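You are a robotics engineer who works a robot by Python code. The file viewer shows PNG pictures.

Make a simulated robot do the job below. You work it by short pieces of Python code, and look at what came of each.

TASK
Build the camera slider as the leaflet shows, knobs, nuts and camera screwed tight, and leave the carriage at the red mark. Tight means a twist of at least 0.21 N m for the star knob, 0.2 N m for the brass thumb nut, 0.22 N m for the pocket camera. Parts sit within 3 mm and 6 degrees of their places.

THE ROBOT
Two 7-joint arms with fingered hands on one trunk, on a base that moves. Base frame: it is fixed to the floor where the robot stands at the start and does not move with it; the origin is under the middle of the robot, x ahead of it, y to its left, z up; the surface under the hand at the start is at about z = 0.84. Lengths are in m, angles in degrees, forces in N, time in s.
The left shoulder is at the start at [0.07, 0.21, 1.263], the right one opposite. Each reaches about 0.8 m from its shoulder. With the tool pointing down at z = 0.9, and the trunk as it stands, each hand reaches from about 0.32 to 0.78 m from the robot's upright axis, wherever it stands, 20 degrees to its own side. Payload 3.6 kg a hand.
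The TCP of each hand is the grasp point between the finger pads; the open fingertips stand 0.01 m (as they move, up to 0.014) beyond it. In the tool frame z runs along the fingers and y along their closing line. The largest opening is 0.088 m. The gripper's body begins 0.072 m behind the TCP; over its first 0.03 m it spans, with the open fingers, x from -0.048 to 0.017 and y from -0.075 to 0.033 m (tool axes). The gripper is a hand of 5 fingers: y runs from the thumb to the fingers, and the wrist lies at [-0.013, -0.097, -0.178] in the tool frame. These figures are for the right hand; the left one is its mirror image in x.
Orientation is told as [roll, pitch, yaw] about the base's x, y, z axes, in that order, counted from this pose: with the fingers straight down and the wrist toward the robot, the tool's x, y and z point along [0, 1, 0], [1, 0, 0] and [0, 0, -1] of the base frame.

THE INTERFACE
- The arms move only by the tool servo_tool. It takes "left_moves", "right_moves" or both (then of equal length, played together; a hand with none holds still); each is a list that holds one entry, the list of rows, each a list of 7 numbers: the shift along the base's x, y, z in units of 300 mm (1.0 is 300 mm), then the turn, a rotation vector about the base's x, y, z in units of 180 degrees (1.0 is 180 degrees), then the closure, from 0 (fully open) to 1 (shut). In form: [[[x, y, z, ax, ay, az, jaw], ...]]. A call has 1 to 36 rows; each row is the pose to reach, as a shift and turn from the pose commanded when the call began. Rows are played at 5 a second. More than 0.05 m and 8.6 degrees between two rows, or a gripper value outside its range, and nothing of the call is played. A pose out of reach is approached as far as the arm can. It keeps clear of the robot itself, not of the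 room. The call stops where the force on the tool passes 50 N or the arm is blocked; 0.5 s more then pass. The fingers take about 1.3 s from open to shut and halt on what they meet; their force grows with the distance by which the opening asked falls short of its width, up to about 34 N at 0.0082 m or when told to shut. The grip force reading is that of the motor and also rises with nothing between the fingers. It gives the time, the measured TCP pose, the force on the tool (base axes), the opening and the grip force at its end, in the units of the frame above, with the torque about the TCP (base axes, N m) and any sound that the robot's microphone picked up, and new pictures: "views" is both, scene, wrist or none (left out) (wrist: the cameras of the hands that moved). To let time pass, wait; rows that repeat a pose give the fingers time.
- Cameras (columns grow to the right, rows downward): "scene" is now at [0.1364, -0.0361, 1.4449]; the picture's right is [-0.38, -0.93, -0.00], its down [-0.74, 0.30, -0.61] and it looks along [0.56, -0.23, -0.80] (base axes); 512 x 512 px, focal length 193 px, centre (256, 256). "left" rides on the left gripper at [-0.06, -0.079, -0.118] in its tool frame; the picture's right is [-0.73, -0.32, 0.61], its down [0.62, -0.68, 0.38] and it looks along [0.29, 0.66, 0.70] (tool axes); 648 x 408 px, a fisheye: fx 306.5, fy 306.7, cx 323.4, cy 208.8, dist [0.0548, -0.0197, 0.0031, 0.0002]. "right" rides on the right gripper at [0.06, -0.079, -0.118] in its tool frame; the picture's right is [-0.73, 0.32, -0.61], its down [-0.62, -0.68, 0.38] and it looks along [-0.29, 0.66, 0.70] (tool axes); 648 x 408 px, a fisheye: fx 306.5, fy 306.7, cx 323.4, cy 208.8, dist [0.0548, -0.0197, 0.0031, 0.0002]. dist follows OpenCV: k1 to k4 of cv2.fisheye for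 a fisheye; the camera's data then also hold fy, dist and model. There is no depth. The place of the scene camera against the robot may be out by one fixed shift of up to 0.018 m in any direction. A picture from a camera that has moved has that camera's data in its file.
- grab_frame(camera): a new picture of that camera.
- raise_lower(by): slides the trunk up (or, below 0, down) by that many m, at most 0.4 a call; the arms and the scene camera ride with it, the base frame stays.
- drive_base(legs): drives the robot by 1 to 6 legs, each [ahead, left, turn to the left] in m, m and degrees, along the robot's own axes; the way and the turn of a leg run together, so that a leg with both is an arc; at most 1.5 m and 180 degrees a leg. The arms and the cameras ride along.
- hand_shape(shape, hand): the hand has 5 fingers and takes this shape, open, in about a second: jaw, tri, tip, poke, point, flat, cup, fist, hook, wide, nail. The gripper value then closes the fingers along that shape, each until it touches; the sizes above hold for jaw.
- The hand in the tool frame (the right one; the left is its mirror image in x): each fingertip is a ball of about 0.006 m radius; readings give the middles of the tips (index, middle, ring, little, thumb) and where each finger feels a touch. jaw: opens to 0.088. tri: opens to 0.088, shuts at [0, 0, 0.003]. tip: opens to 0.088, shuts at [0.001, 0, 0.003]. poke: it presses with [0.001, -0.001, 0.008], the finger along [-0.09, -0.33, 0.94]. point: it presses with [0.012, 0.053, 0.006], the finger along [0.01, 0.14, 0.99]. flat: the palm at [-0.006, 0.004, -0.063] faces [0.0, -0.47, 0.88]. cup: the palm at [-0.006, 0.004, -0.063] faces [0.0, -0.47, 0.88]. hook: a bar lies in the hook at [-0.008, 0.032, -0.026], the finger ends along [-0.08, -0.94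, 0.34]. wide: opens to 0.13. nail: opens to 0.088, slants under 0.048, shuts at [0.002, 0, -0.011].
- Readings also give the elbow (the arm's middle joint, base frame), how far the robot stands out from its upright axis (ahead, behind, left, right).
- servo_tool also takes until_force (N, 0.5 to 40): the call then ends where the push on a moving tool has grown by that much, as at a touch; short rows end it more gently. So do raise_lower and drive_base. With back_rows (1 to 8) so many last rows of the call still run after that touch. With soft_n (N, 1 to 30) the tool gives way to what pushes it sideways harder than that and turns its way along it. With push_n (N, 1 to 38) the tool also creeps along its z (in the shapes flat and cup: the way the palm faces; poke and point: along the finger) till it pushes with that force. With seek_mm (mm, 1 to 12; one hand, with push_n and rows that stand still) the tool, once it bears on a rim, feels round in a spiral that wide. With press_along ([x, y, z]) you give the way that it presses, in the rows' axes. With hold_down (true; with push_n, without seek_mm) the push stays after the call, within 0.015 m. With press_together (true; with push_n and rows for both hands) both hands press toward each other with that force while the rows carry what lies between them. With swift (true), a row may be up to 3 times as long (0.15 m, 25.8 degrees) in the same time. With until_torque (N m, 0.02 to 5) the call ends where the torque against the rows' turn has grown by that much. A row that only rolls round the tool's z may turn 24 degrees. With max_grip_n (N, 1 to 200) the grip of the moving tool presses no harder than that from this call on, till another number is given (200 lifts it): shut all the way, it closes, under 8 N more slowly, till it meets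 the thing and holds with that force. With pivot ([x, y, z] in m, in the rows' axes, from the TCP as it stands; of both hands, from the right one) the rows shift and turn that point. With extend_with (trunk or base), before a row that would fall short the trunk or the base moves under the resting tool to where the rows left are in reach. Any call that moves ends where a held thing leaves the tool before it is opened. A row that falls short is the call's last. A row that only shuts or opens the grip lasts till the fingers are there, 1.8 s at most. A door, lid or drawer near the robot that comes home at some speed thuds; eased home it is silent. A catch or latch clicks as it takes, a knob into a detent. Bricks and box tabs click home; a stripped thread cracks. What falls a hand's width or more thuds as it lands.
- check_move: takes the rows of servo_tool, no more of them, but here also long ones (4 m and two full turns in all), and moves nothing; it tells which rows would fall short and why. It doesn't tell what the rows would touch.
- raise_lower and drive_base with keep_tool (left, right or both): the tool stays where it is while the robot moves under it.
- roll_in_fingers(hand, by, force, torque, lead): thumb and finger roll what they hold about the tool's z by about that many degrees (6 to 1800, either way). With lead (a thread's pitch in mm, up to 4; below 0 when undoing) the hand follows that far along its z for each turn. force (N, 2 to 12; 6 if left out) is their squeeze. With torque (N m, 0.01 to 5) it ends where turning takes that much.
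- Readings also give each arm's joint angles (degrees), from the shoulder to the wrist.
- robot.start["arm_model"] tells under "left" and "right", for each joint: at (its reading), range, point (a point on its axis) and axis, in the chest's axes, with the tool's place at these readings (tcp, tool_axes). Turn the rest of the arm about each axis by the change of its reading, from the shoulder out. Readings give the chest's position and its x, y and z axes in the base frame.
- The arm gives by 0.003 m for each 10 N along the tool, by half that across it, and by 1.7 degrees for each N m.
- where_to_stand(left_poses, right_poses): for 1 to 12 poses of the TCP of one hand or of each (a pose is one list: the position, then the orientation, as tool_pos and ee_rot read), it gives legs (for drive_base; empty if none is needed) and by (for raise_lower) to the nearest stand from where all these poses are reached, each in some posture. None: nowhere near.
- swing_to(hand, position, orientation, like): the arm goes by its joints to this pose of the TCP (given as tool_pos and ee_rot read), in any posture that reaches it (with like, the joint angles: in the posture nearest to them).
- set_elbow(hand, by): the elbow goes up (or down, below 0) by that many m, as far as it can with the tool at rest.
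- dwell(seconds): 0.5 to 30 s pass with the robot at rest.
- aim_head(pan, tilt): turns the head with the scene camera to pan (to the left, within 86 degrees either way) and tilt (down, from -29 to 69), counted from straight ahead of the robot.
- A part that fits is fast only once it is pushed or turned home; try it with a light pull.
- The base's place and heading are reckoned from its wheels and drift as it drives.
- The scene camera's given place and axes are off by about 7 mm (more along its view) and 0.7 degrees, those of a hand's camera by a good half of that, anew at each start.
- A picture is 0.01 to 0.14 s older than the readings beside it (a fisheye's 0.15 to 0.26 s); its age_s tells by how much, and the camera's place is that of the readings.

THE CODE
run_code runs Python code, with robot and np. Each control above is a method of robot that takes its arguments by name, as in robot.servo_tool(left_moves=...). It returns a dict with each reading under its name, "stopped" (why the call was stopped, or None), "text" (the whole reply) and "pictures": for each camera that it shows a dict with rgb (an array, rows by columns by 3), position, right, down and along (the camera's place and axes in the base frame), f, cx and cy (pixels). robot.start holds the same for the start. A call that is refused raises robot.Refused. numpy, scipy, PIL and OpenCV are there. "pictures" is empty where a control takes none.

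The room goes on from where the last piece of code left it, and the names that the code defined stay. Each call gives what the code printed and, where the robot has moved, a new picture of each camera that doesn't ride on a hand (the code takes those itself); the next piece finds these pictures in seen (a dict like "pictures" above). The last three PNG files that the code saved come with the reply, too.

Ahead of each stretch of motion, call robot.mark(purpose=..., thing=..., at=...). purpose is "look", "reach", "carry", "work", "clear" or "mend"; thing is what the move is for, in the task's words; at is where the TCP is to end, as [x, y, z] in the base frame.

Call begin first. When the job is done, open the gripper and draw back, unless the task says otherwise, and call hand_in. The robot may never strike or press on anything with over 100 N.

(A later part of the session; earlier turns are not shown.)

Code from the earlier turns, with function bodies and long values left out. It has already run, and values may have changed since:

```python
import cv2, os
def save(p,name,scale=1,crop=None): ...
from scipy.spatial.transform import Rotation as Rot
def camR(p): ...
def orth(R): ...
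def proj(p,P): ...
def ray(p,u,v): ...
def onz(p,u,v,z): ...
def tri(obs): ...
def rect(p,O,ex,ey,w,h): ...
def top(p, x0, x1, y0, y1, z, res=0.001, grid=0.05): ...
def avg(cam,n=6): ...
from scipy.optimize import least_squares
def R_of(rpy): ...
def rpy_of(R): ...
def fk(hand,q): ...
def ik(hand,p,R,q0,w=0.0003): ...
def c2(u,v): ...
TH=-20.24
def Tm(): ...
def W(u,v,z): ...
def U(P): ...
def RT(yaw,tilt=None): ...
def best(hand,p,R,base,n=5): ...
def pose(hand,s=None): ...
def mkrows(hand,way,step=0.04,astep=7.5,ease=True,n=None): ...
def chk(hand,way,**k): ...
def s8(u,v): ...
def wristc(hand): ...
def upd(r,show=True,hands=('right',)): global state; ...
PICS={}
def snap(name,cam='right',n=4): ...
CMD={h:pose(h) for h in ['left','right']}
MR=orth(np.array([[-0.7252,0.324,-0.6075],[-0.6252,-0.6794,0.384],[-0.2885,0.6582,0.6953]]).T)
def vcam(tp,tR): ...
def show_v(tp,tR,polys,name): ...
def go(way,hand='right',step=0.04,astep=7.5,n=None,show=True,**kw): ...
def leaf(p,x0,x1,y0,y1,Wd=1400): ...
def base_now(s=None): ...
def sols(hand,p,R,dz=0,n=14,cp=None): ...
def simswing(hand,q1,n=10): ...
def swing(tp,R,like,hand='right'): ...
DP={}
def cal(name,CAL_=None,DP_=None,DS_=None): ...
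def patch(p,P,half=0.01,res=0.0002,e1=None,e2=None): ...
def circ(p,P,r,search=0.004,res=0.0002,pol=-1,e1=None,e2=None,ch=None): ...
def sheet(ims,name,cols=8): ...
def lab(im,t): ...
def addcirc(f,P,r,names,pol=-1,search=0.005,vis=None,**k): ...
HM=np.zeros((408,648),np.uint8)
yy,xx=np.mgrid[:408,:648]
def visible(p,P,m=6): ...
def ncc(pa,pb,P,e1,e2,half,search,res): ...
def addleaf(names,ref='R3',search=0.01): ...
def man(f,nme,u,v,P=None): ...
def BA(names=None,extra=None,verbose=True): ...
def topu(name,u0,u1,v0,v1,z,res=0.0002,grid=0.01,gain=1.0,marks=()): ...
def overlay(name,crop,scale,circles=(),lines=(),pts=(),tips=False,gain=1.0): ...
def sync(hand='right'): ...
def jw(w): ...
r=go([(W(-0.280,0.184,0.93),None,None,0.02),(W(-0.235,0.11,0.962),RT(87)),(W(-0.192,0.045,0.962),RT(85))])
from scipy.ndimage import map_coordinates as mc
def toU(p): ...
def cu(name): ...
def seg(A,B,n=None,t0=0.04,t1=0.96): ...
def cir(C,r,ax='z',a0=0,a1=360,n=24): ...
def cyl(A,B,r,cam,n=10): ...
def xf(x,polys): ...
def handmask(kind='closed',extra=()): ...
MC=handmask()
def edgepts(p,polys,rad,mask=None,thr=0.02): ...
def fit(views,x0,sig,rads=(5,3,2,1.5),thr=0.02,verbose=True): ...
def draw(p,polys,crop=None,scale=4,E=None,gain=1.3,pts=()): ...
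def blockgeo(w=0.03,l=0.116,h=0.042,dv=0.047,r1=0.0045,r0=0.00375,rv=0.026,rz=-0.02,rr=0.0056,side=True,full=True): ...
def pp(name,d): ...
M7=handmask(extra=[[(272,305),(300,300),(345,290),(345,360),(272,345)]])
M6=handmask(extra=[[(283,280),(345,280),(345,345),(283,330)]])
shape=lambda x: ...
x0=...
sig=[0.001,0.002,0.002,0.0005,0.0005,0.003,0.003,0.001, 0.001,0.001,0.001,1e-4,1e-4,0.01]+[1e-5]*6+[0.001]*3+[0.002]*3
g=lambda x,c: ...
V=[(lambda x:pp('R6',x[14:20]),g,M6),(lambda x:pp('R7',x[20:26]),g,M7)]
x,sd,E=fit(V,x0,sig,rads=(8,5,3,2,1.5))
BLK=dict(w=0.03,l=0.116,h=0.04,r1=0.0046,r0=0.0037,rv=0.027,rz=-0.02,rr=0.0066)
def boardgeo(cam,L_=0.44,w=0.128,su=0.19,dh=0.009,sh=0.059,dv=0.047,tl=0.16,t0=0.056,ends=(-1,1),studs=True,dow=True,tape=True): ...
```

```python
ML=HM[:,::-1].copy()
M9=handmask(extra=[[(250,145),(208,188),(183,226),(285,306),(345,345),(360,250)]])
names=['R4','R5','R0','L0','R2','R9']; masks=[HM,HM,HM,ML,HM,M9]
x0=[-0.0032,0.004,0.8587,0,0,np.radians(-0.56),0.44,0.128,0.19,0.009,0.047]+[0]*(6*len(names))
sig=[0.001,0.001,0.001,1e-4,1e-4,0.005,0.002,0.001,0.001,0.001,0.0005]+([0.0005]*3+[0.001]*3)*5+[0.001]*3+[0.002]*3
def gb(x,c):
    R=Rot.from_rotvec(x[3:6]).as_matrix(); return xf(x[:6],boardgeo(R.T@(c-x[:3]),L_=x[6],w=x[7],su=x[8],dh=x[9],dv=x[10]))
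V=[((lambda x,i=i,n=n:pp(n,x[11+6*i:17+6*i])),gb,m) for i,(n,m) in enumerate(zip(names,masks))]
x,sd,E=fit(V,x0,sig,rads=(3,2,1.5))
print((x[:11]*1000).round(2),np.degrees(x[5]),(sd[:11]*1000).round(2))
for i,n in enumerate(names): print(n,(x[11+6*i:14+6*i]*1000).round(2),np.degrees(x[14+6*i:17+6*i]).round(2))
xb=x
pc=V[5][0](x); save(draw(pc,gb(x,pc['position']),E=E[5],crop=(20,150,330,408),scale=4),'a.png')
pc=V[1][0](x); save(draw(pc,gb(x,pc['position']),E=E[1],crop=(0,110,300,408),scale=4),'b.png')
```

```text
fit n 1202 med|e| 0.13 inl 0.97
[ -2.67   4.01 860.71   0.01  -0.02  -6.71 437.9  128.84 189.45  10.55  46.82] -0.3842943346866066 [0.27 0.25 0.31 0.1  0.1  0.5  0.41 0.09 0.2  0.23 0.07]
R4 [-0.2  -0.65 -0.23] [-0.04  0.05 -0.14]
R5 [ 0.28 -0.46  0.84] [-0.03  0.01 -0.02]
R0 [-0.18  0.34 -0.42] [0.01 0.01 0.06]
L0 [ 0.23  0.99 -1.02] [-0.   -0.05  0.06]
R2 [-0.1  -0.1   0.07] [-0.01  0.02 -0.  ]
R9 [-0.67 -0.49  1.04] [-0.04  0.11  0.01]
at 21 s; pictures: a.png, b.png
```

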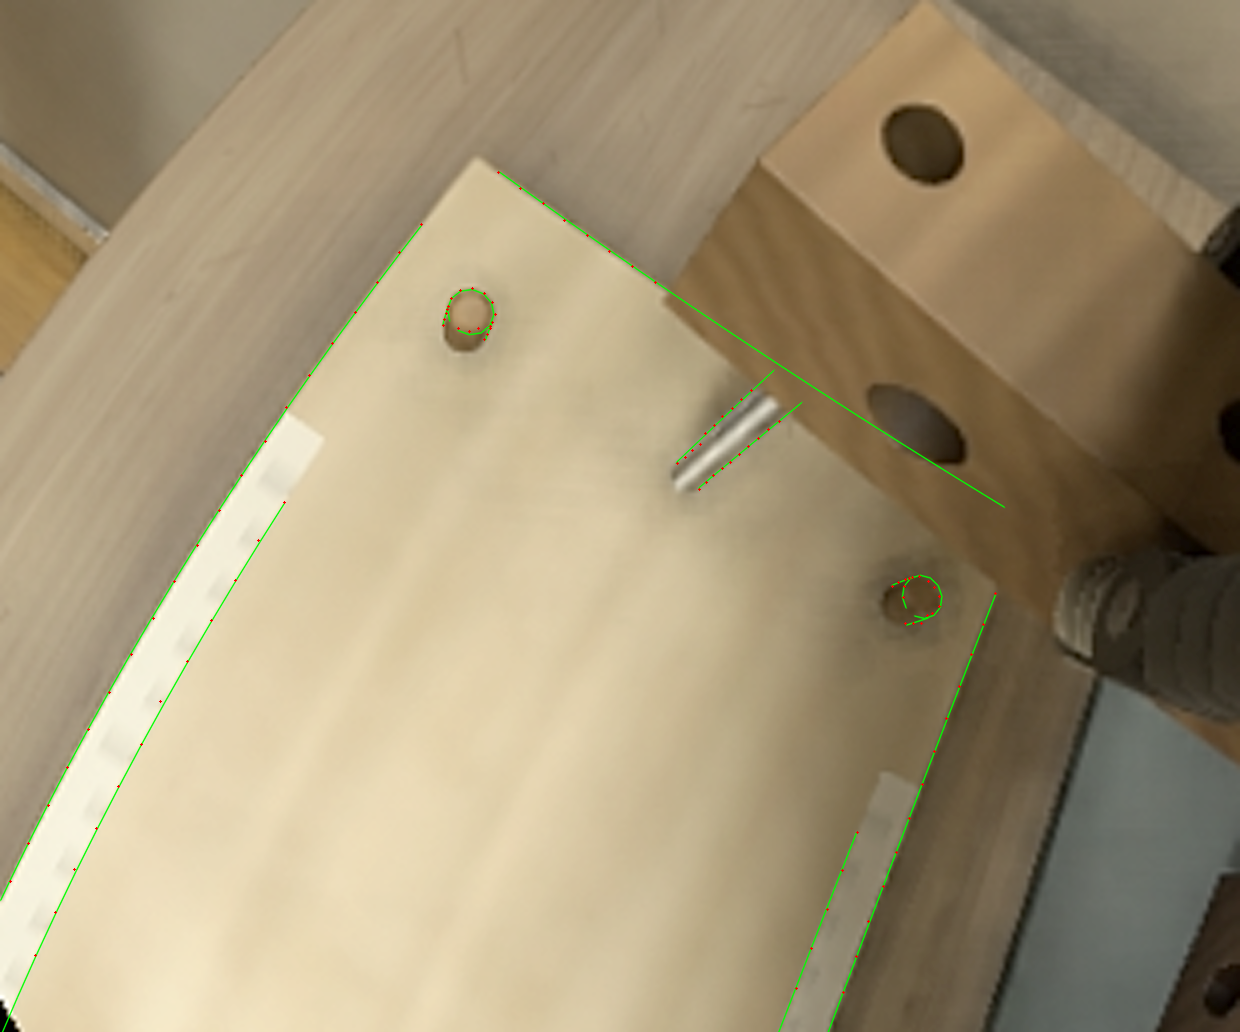

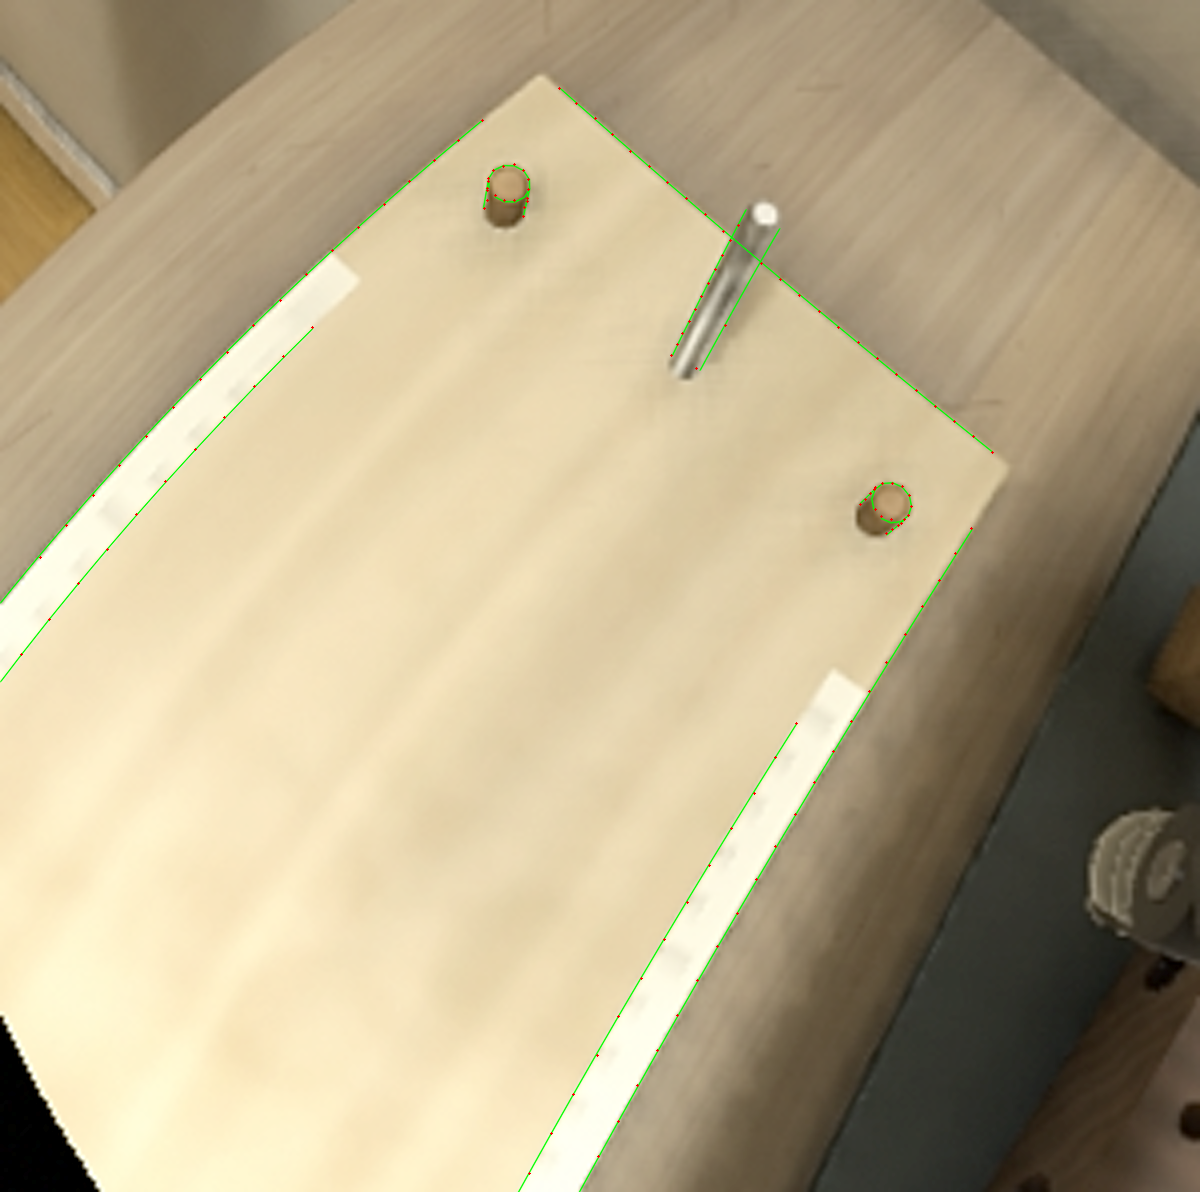

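```python
O=W(-0.0028,0.004,0); TH=TH-0.42; ZB=0.8595
BRD=dict(L_=0.4395,w=0.129,su=0.19,dh=0.010,dv=0.047,t0=0.0558)
def setdp(name,d):
    old=DP.get(name,np.zeros(6)); DP[name]=np.r_[old[:3]+Tm()@d[:3],(Rot.from_rotvec(Tm()@d[3:6])*Rot.from_rotvec(old[3:])).as_rotvec()]
def locate(name,geo,mask,st=0.001,sr=0.0015,rads=(5,3,2,1.5),show=None,thr=0.02):
    DP.pop(name,None)
    V=[(lambda x:pp(name,x),lambda x,c:geo(c),mask)]
    x,sd,E=fit(V,np.zeros(6),[st]*3+[sr]*3,rads=rads,thr=thr); setdp(name,x)
    print(' cam corr mm',(x[:3]*1000).round(2),'deg',np.degrees(x[3:]).round(2),'sd',(sd[:3]*1000).round(2))
    p=cu(name)
    if show: save(draw(p,geo(p['position']),E=E[0],crop=(0,60,460,408),scale=3),show)
    return E[0]
def gboard(c,**k): return xf(np.array([0,0,ZB,0,0,0]),boardgeo(c-[0,0,ZB],**{**BRD,**k}))
def fitobj(name,geo,x0,mask,st=0.003,sr=0.05,rads=(10,6,3,2,1.5),show=None,thr=0.02,sig=None):
    p=cu(name)
    def g(x,c):
        R=Rot.from_rotvec(x[3:6]).as_matrix(); return xf(x,geo(R.T@(c-x[:3])))
    x,sd,E=fit([(lambda x:p,g,mask)],x0,sig if sig is not None else [st]*3+[sr]*3,rads=rads,thr=thr)
    print(' obj mm',(x[:3]*1000).round(2),'deg',np.degrees(x[3:6]).round(2),'sd',(sd[:3]*1000).round(2),np.degrees(sd[3:6]).round(2))
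    if show: save(draw(p,g(x,p['position']),E=E[0]),show)
    return x
def toolU(name=None):
    if name is None: p,R=pose('right')
    else: p,R=PICS[name]['tp'],PICS[name]['tR']
    return U(p),Tm().T@R
locate('R9',gboard,M9,show='b.png')
tp,tR=toolU('R9')
xo=fitobj('R9',lambda c:blockgeo(**BLK),np.r_[tp+[0.001,-0.002,0.013],0,0,0],MC,show='a.png')
print(tp)
```

```text
fit n 113 med|e| 0.23 inl 0.88
 cam corr mm [-1.21 -0.51  0.14] deg [-0.02  0.08  0.01] sd [0.32 0.29 0.23]
fit n 52 med|e| 0.30 inl 0.81
 obj mm [-183.14   34.99  979.61] deg [3.55 2.79 1.56] sd [0.16 0.1  0.22] [0.33 0.37 0.2 ]
[-0.186   0.0404  0.9632]
at 21 s; pictures: b.png, a.png
```

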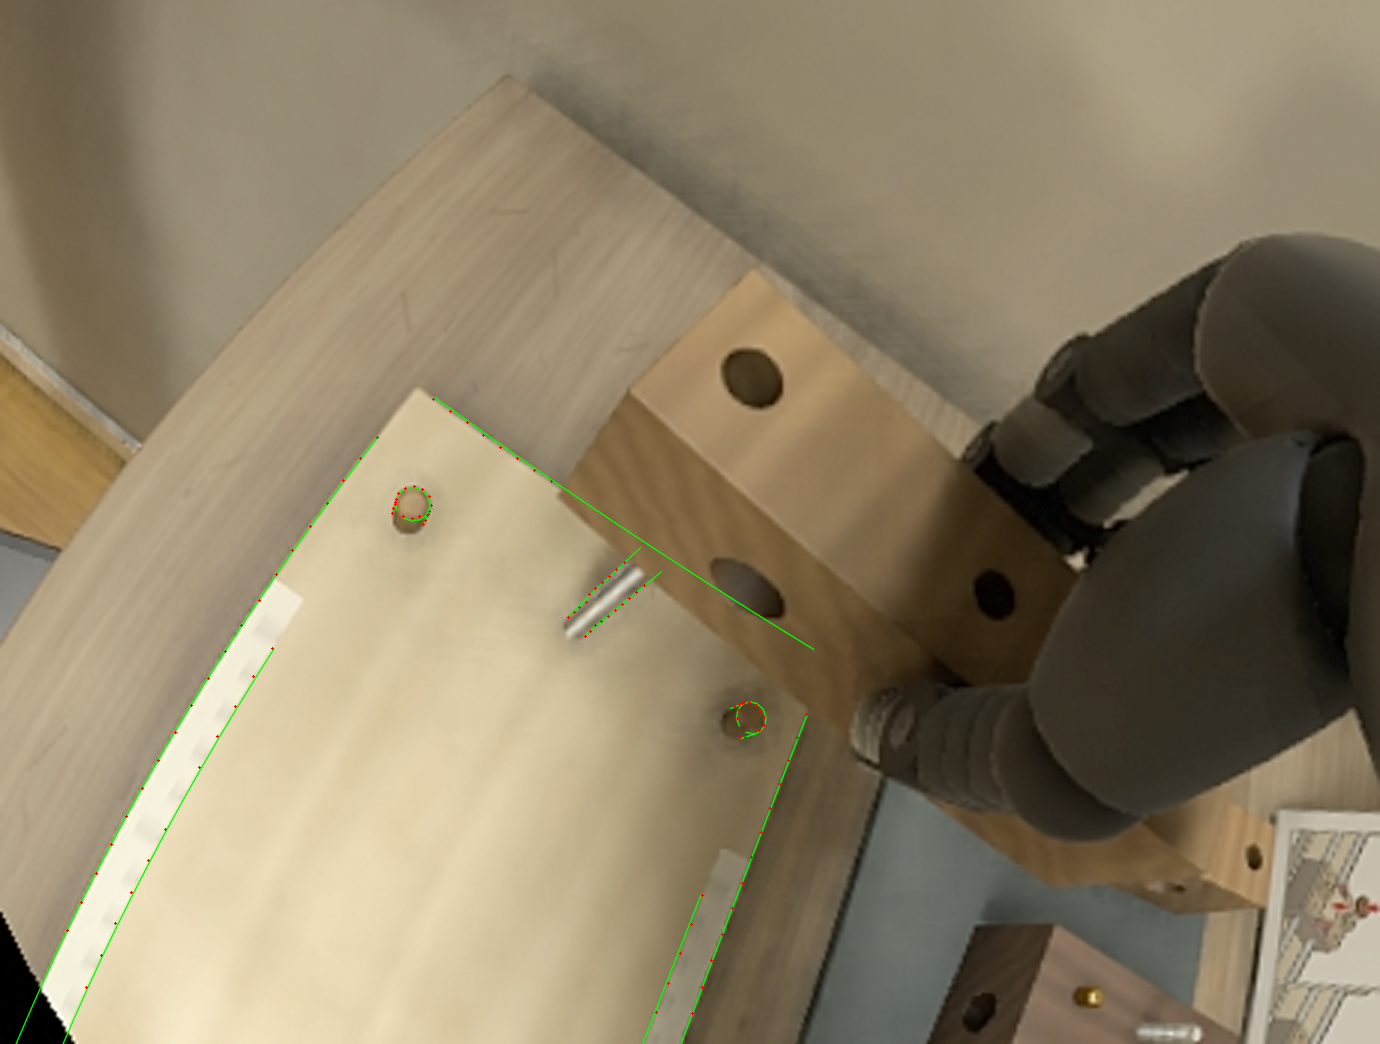

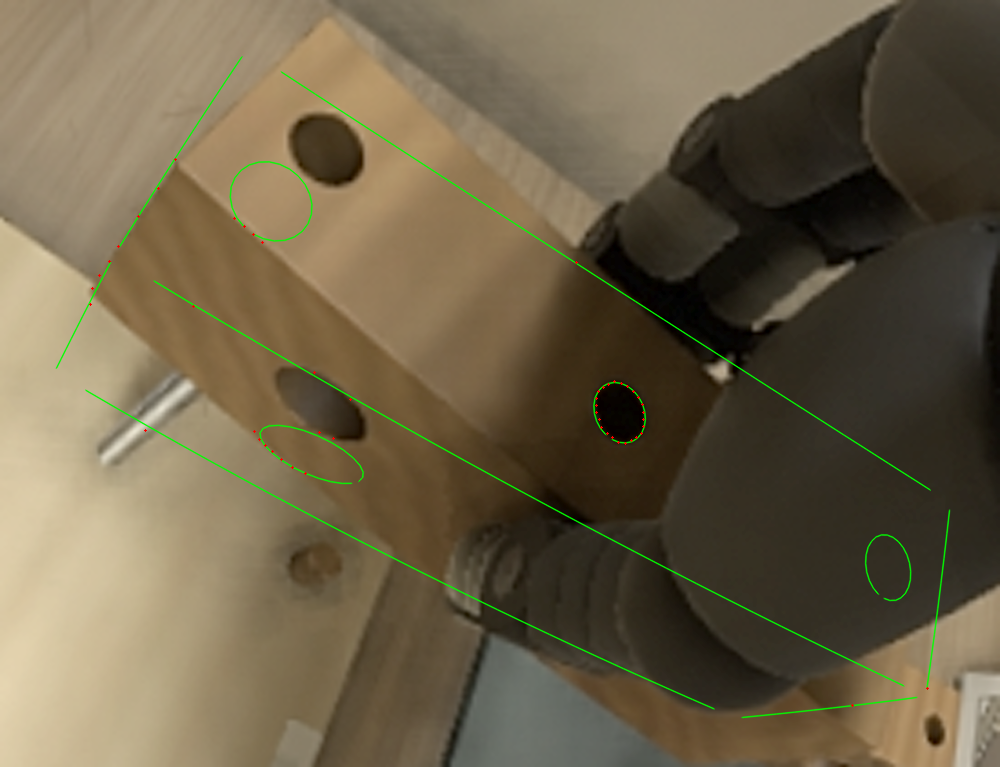

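```python
def pnp(name,pairs,x0,crop=(0,0),scale=1,st=0.01,sr=0.3):
    p=cu(name); A=np.array([a for a,b in pairs],float); B=(np.array([b for a,b in pairs],float)+0.5)/scale-0.5+crop
    x0=np.array(x0,float)
    s=least_squares(lambda x:np.r_[(proj(p,xf(x,[A])[0])-B).ravel(),(x-x0)/np.array([st]*3+[sr]*3)],x0,x_scale=0.001)
    print(' pnp res',np.abs(s.fun[:-6]).max().round(2)); return s.x
x0=pnp('R9',[((0,-0.047,0),(603,383)),((0,0,0),(925,673)),((-0.015,-0.058,0),(607,236)),((0.015,-0.058,0),(443,398)),((0.015,-0.058,-0.04),(344,540)),((0.015,-0.027,-0.02),(597,664))],np.r_[tp,0,0,0],(100,90),4)
xo=fitobj('R9',lambda c:blockgeo(**BLK),x0,MC,rads=(3,2,1.5),show='a.png',thr=0.012)
```

```text
pnp res 0.97
fit n 139 med|e| 0.15 inl 0.91
 obj mm [-185.7    37.1   976.21] deg [ 1.26  1.62 -9.07] sd [0.1  0.05 0.13] [0.15 0.14 0.1 ]
at 21 s; pictures: a.png
```

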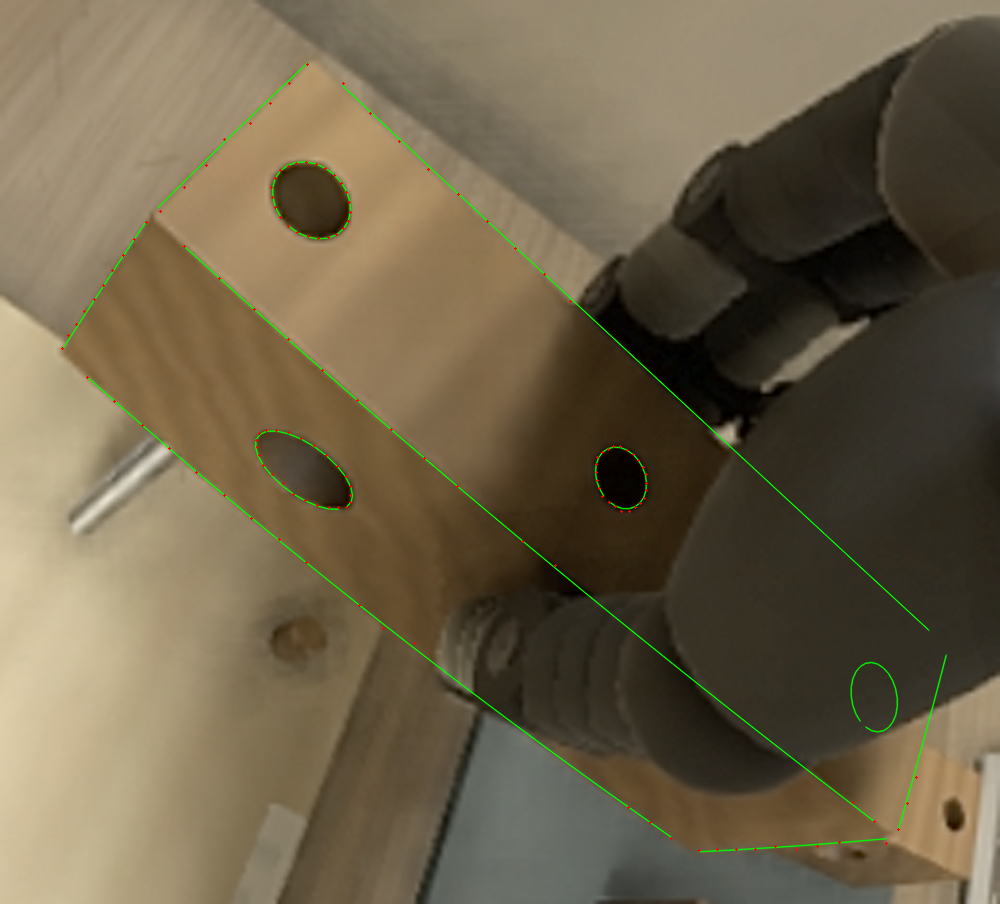

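```python
def bring(xo,tgt,rot=(0,0,0),hand='right'):
    """tool command that takes an object now at xo (uvz, rotvec) to tgt"""
    dR=(Rot.from_rotvec(np.radians(rot))*Rot.from_rotvec(xo[3:6]).inv()).as_matrix()
    tp=U(pose(hand)[0]); newp=np.array(tgt)+dR@(tp-xo[:3]); T=Tm()
    return CMD[hand][0]+T@(newp-tp), T@dR@T.T@CMD[hand][1]
def inhand(name,xo):
    p=cu(name); Rc=orth(camR(p)); return Rc.T@(xo[:3]-p['position']),Rc.T@Rot.from_rotvec(xo[3:6]).as_matrix()
def fromhand(name,ih):
    p=cu(name); Rc=orth(camR(p)); return np.r_[p['position']+Rc@ih[0],Rot.from_matrix(Rc@ih[1]).as_rotvec()]
def objmask(name,xo,box,base=None,grow=4):
    p=cu(name); c=np.array([[x,y,z] for x in box[0] for y in box[1] for z in box[2]])
    P=np.concatenate([np.linspace(a,b,6) for a in c for b in c]); uv=proj(p,xf(xo,[P])[0])
    M=np.zeros((408,648),np.uint8); cv2.fillConvexPoly(M,cv2.convexHull(uv.astype(np.int32)),1)
    M=cv2.dilate(M,np.ones((2*grow+1,2*grow+1),np.uint8))
    return M if base is None else (M|base)
BBOX=[(-.015,.015),(-.058,.058),(-.04,0)]
ih=inhand('R9',xo)
r=go([bring(xo,(-0.19,0,0.9635))],step=0.015,astep=4)
p=snap('R10')
xo=fromhand('R10',ih); locate('R10',gboard,objmask('R10',xo,BBOX,MC),show='b.png')
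xo=fitobj('R10',lambda c:blockgeo(**BLK),fromhand('R10',ih),MC,rads=(3,2,1.5),show='a.png',thr=0.012)
print('bottom hole',xf(xo,[np.array([[0,0,-0.04]])])[0]*1000)
```

```text
t 22.4 stopped: None
  right uvz [-0.1919  0.0021  0.9495] rot [ 1.1  1.6 94.4] F(uvz) [ 0.6  0.  -1.1] T [ 0.04 -0.02 -0.01] w 0.0218 gf 17.6 q [70.4, 19.8, -92.5, 104.6, 61.7, -51.1, 15.6]
   right_touch : [[0.0055, 0.0142, 0.0033], [-0.009, 0.0129, 0.0033], [-0.0228, 0.012, -0.0019], [-0.0347, 0.0118, -0.0104], [0.0004, -0.016, 0.0018]]
   right joints allow a turn about the tool's z of : [90.0, -100.0]
  err mm [ 2.  -0.1  0.3] deg [ 0.15  0.03 -0.15] chest z 1.2633 elbow [0.1869 0.08   1.1632]
fit n 70 med|e| 0.28 inl 0.84
 cam corr mm [ 0.34  1.81 -2.13] deg [ 0.03 -0.03 -0.08] sd [0.34 0.3  0.35]
fit n 140 med|e| 0.18 inl 0.96
 obj mm [-189.1     0.76  962.51] deg [ 0.48 -0.1   0.75] sd [0.09 0.05 0.14] [0.15 0.14 0.09]
bottom hole [[-189.0363    1.092   922.5129]]
at 22 s; pictures: scene, b.png, a.png
```

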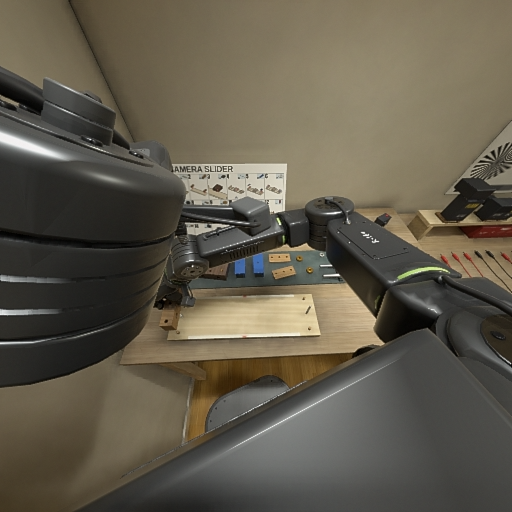

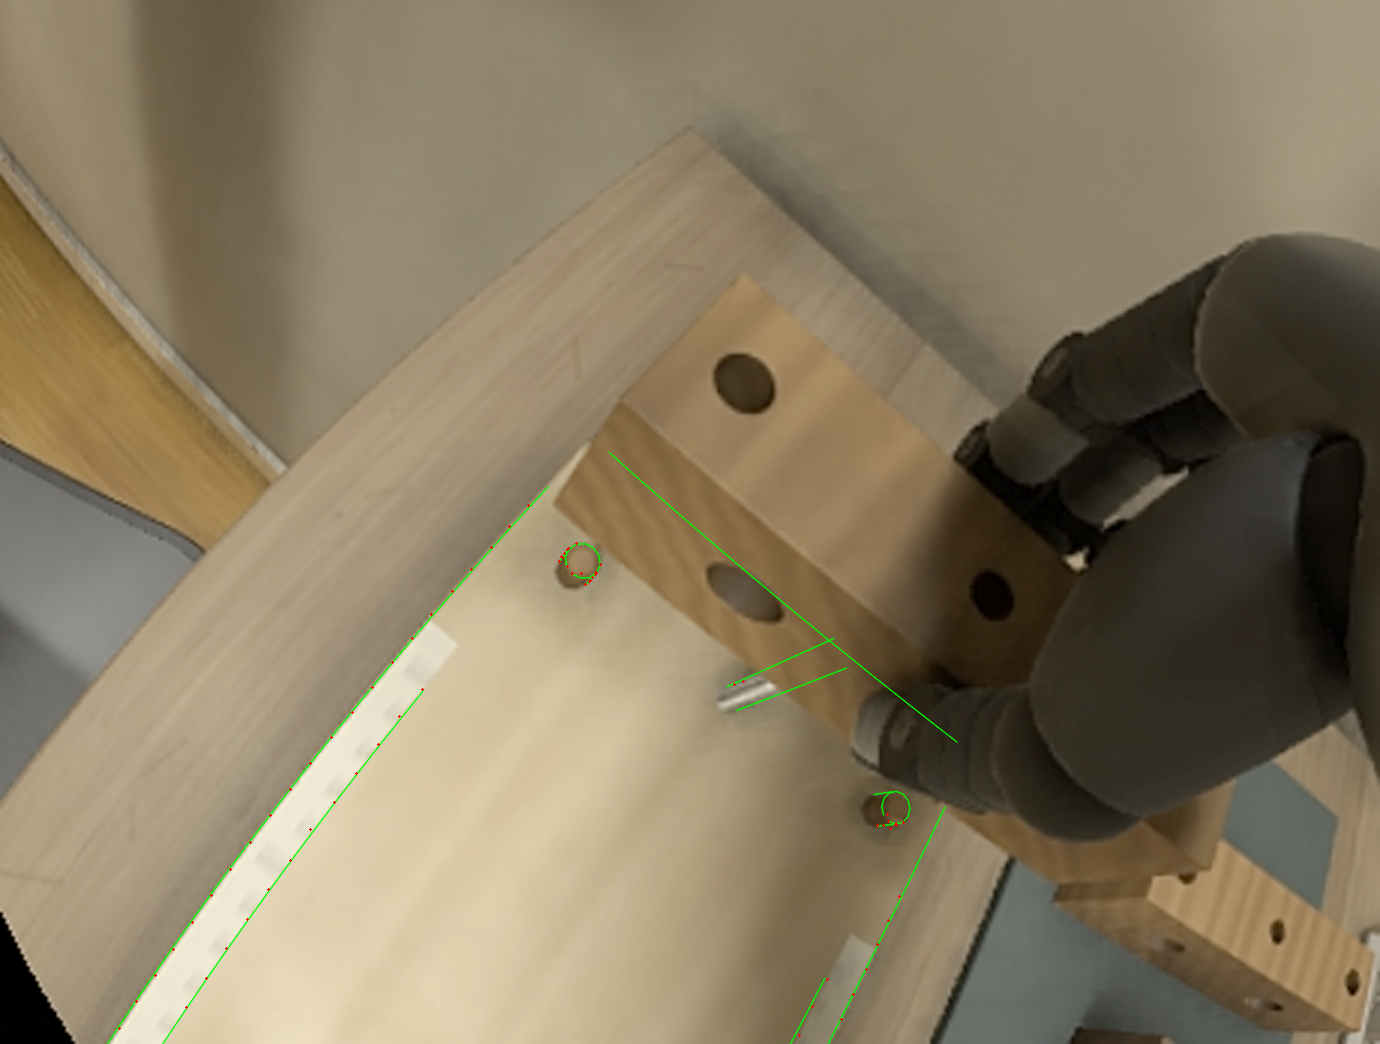

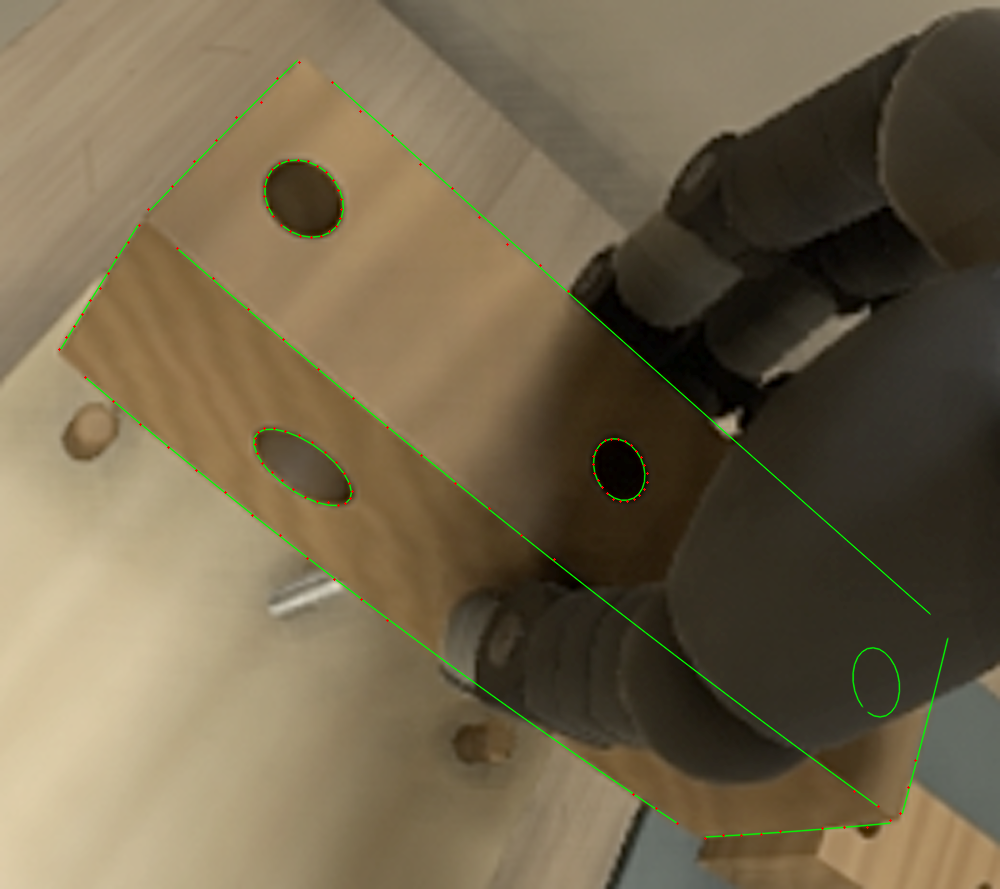

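```python
for n in ['R0','R2','R3','R4','R5','R6','R9','R10']:
    p=cal(n); q=PICS[n]; print(n,(q['tR'].T@(p['position']-q['tp'])*1000).round(1),(q['tR'].T@(q['position']-q['tp'])*1000).round(1),np.degrees(Rot.from_matrix(q['tR'].T@orth(camR(p))@MR.T).as_rotvec()).round(2))
ih=inhand('R10',xo)
a=bring(xo,(-0.19,0,0.9615)); b=bring(xo,(-0.19,0,0.950))
r=go([a+(None,0.003),b+(None,0.002)],until_force=3)
```

```text
R0 [  57.   -78.  -113.4] [  57.6  -80.5 -116.7] [-0.17 -0.18  0.38]
R2 [  56.3  -78.6 -113.7] [  57.9  -81.4 -117. ] [-0.07 -0.03  0.31]
R3 [  58.6  -77.1 -112.5] [  60.6  -80.9 -116.1] [-0.09 -0.2   0.56]
R4 [  57.2  -76.2 -113.8] [  59.8  -79.4 -117.7] [-0.15 -0.11  0.68]
R5 [  58.2  -77.2 -113. ] [  60.1  -81.1 -116.1] [-0.24 -0.09  0.47]
R6 [  58.8  -78.7 -113.7] [  59.8  -81.8 -117.3] [-0.21  0.08  0.45]
R9 [  59.   -75.2 -112.9] [  60.3  -79.7 -116.2] [-0.06 -0.1   0.54]
R10 [  57.3  -77.7 -112.5] [  60.9  -80.6 -118. ] [-0.25 -0.08  0.59]
t 24.2 stopped: None
  right uvz [-0.1912  0.001   0.9362] rot [ 1.8  1.5 94. ] F(uvz) [-0.3  0.4 -0.4] T [0.02 0.02 0.  ] w 0.0205 gf 18.2 q [68.9, 19.6, -93.0, 103.3, 60.8, -50.0, 15.5]
   right_touch : [[0.0042, 0.0135, 0.0037], [-0.0083, 0.0147, 0.0037], [-0.0223, 0.0138, -0.0013], [-0.0351, 0.012, -0.0101], [-0.0009, -0.0159, 0.0029]]
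   right joints allow a turn about the tool's z of : [90.0, -100.0]
  err mm [ 3.6 -0.4 -0.5] deg [-0.08 -0.02  0.19] chest z 1.2633 elbow [0.1871 0.0758 1.1533]
at 24 s; pictures: scene
```

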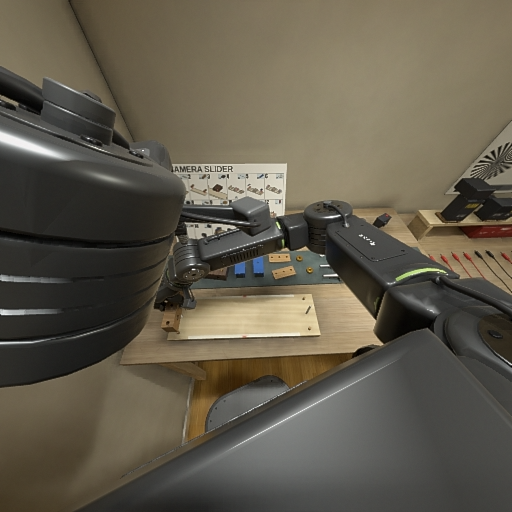

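```python
def meas_blk(nm,show=True):
    global ih
    snap(nm); xo=fromhand(nm,ih); locate(nm,gboard,objmask(nm,xo,BBOX,MC),show='b.png' if show else None)
    xo=fitobj(nm,lambda c:blockgeo(**BLK),fromhand(nm,ih),MC,rads=(5,3,2,1.5),show='a.png' if show else None,thr=0.012)
    print('bottom hole',xf(xo,[np.array([[0,0,-0.04]])])[0]*1000); ih=inhand(nm,xo); return xo
xo=meas_blk('R11')
```

```text
fit n 51 med|e| 0.29 inl 0.88
 cam corr mm [-1.18 -0.99  0.45] deg [-0.03  0.03 -0.01] sd [0.34 0.29 0.33]
fit n 138 med|e| 0.17 inl 0.90
 obj mm [-189.85   -0.67  951.43] deg [-0.18 -0.75  0.85] sd [0.1  0.05 0.15] [0.15 0.14 0.1 ]
bottom hole [[-189.3189   -0.7864  911.4335]]
at 24 s; pictures: b.png, a.png
```

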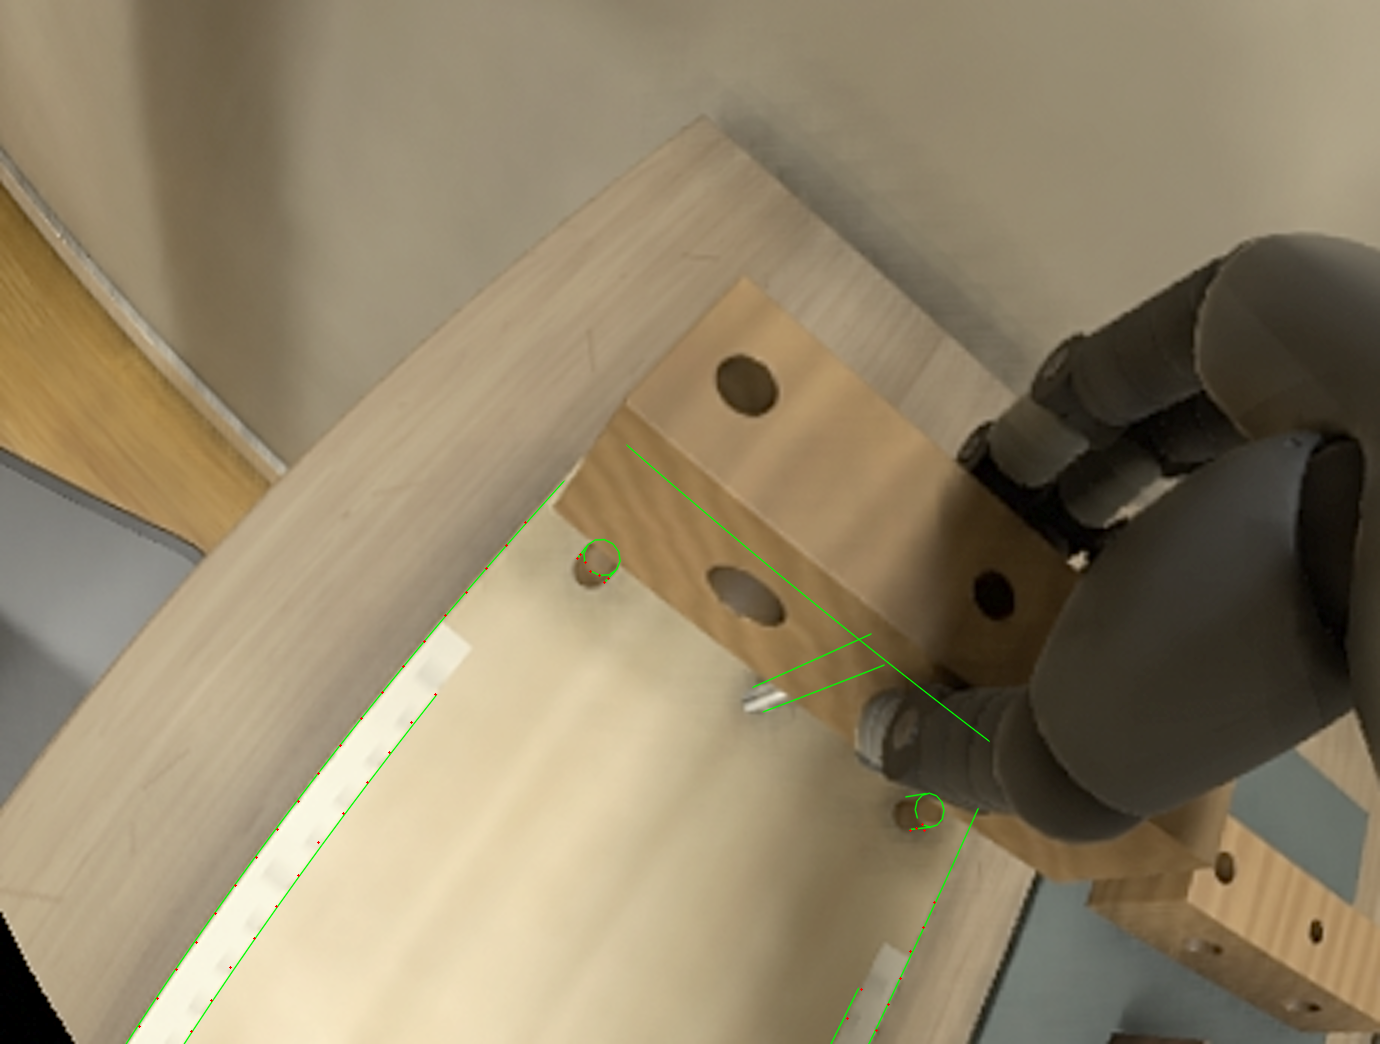

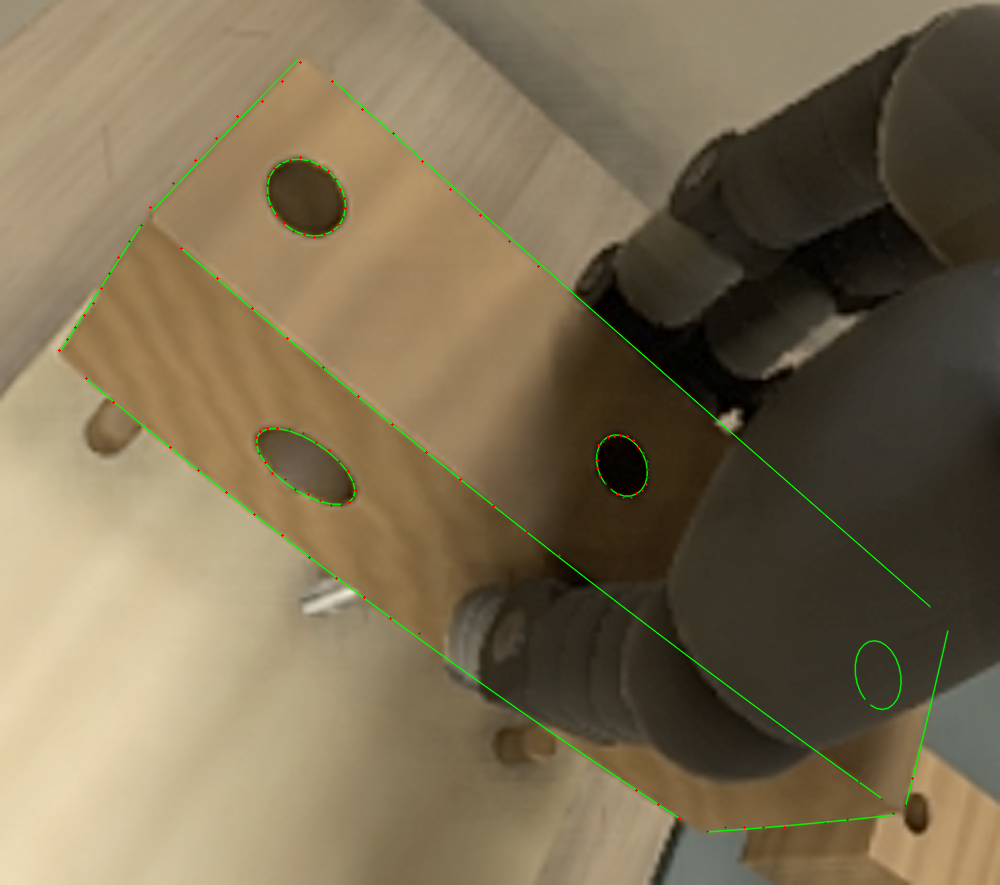

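```python
a=bring(xo,(-0.19,-0.0002,0.946),(0,-0.2,0)); b=bring(xo,(-0.19,-0.0002,0.9135),(0,-0.2,0))
r=go([a+(None,0.005),b+(None,0.005)],until_force=4)
xo=meas_blk('R12')
```

```text
t 26.5 stopped: None
  right uvz [-0.1922  0.0016  0.8982] rot [ 1.2  0.7 93. ] F(uvz) [0.3 1.7 0. ] T [-0.01 -0.01 -0.01] w 0.0216 gf 17.9 q [64.4, 19.0, -94.6, 100.0, 55.5, -46.3, 15.6]
   right_touch : [[0.0053, 0.0144, 0.0032], [-0.0084, 0.014, 0.0031], [-0.0234, 0.013, -0.0008], [-0.0358, 0.0121, -0.0093], [-0.0005, -0.0157, 0.0018]]
   right joints allow a turn about the tool's z of : [50.0, -100.0]
  err mm [ 2.9 -0.3 -0.6] deg [0.3  0.26 0.05] chest z 1.2633 elbow [0.1864 0.067  1.1344]
fit n 32 med|e| 0.39 inl 0.81
 cam corr mm [-0.01 -0.    1.22] deg [ 0.01 -0.   -0.06] sd [1.   0.25 0.34]
fit n 132 med|e| 0.19 inl 0.92
 obj mm [-190.8    -0.86  912.9 ] deg [ 0.03  0.29 -0.79] sd [0.1  0.05 0.16] [0.15 0.15 0.1 ]
bottom hole [[-190.9987   -0.837   872.8987]]
at 26 s; pictures: scene, b.png, a.png
```

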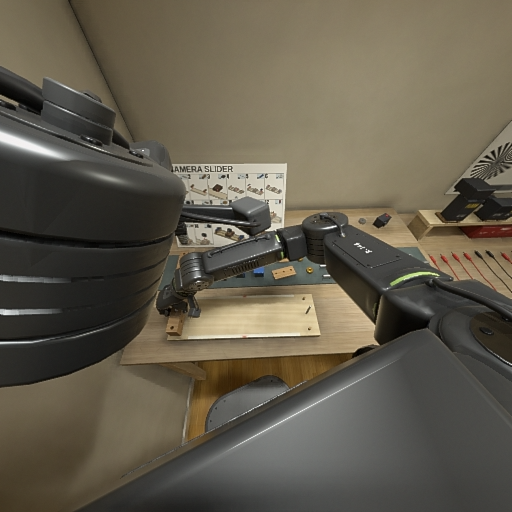

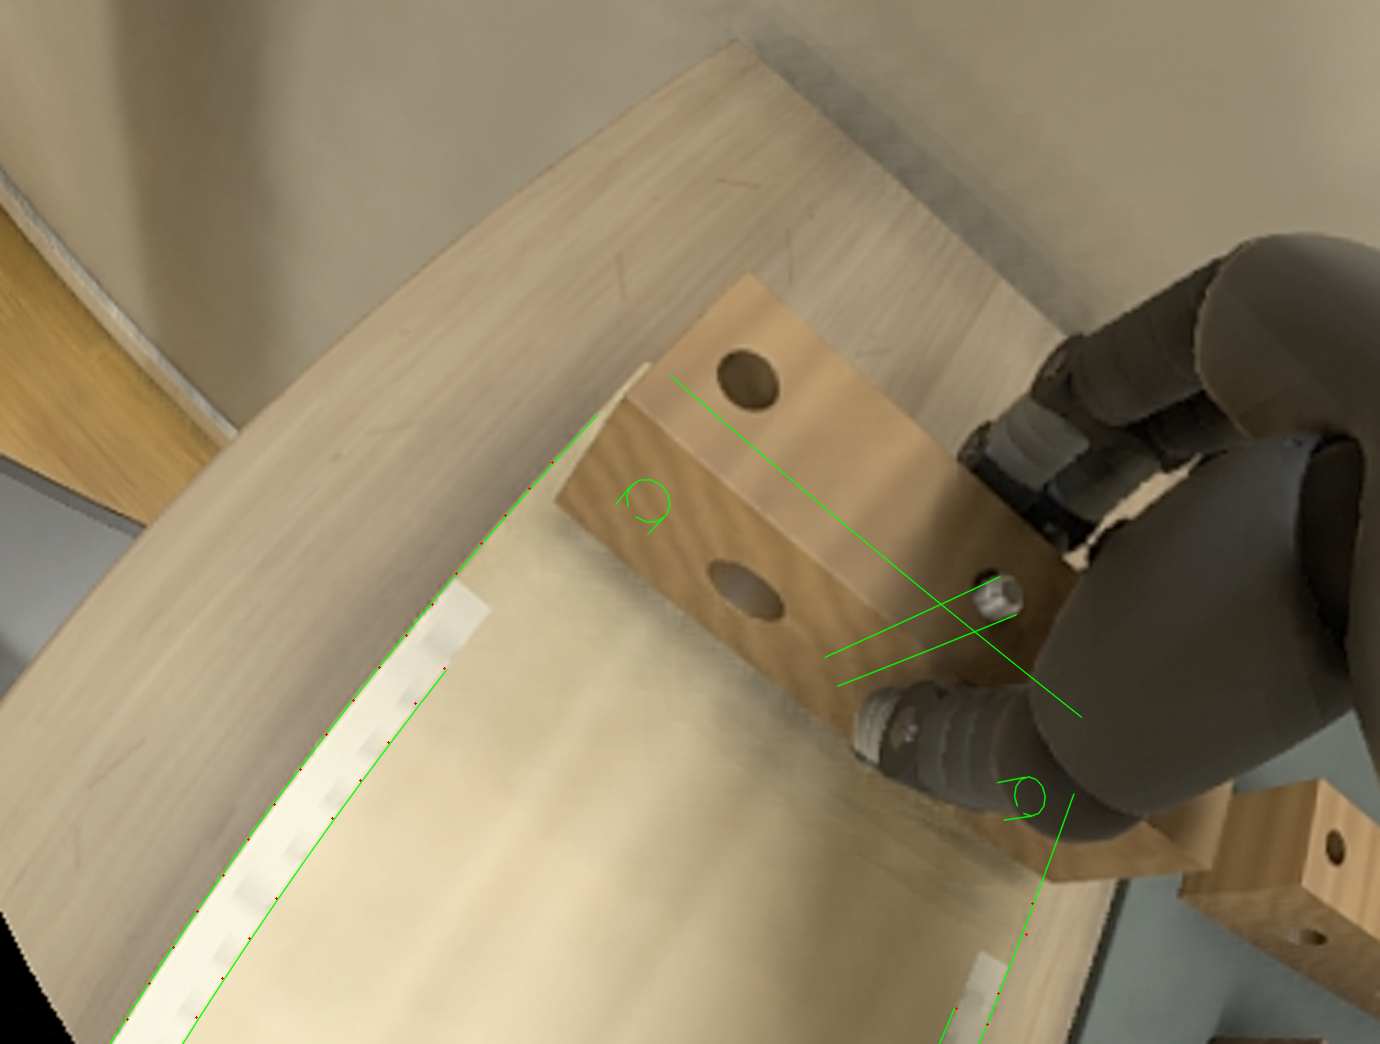

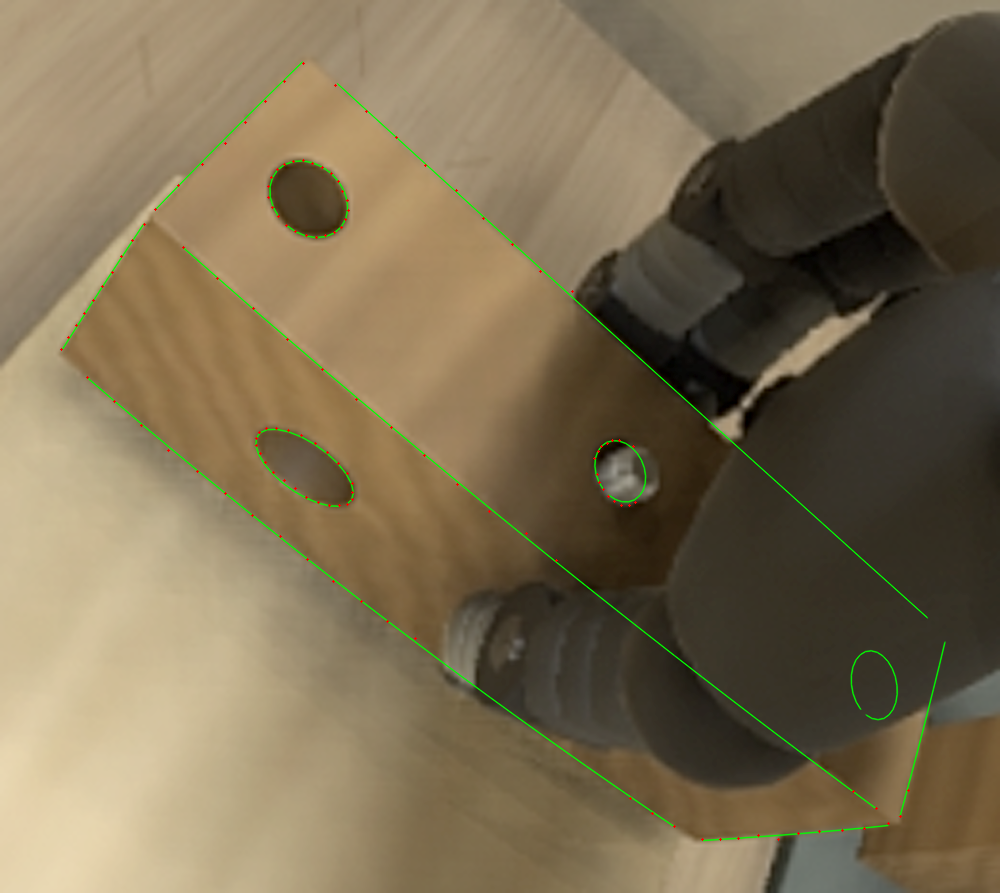

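```python
a=bring(xo,(xo[0],-0.0003,0.9115),(0,0.1,-0.15)); b=bring(xo,(xo[0],-0.0003,0.896),(0,0.1,-0.15))
r=go([a+(None,0.003),b+(None,0.003)],until_force=6)
xo=meas_blk('R13')
```

```text
t 28.6 stopped: stopped in row 7 (right hand): the force on the tool changed by as much as was asked; the commanded pose now lies on the row's line, as far along as the tool got
  right uvz [-0.193   0.0024  0.8864] rot [ 1.3  0.8 93.7] F(uvz) [ 0.9 -0.1  0.2] T [-0.03 -0.04  0.01] w 0.0216 gf 17.7 q [63.3, 18.6, -95.1, 98.1, 55.7, -44.9, 13.8]
   right_touch : [[0.005, 0.0141, 0.0042], [-0.01, 0.0124, 0.0029], [-0.0229, 0.0129, -0.0018], [-0.0346, 0.0119, -0.0094], [-0.0002, -0.0159, 0.0018]]
   right joints allow a turn about the tool's z of : [50.0, -100.0]
   stopped in row 7 (right hand) : the force on the tool changed by as much as was asked; the commanded pose now lies on the row's line, as far along as the tool got
  (CMD reset to measured)
  err mm [2.1 0.  4.5] deg [0.23 0.34 0.11] chest z 1.2632 elbow [0.1874 0.0628 1.1255]
fit n 30 med|e| 0.31 inl 0.90
 cam corr mm [-0.01  1.35 -1.08] deg [ 0.   -0.02 -0.06] sd [1.   0.23 0.35]
fit n 137 med|e| 0.20 inl 0.93
 obj mm [-190.49   -0.23  899.47] deg [ 0.02  0.26 -0.34] sd [0.1  0.05 0.15] [0.14 0.14 0.1 ]
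bottom hole [[-190.674    -0.2091  859.4689]]
at 29 s; pictures: scene, b.png, a.png
```

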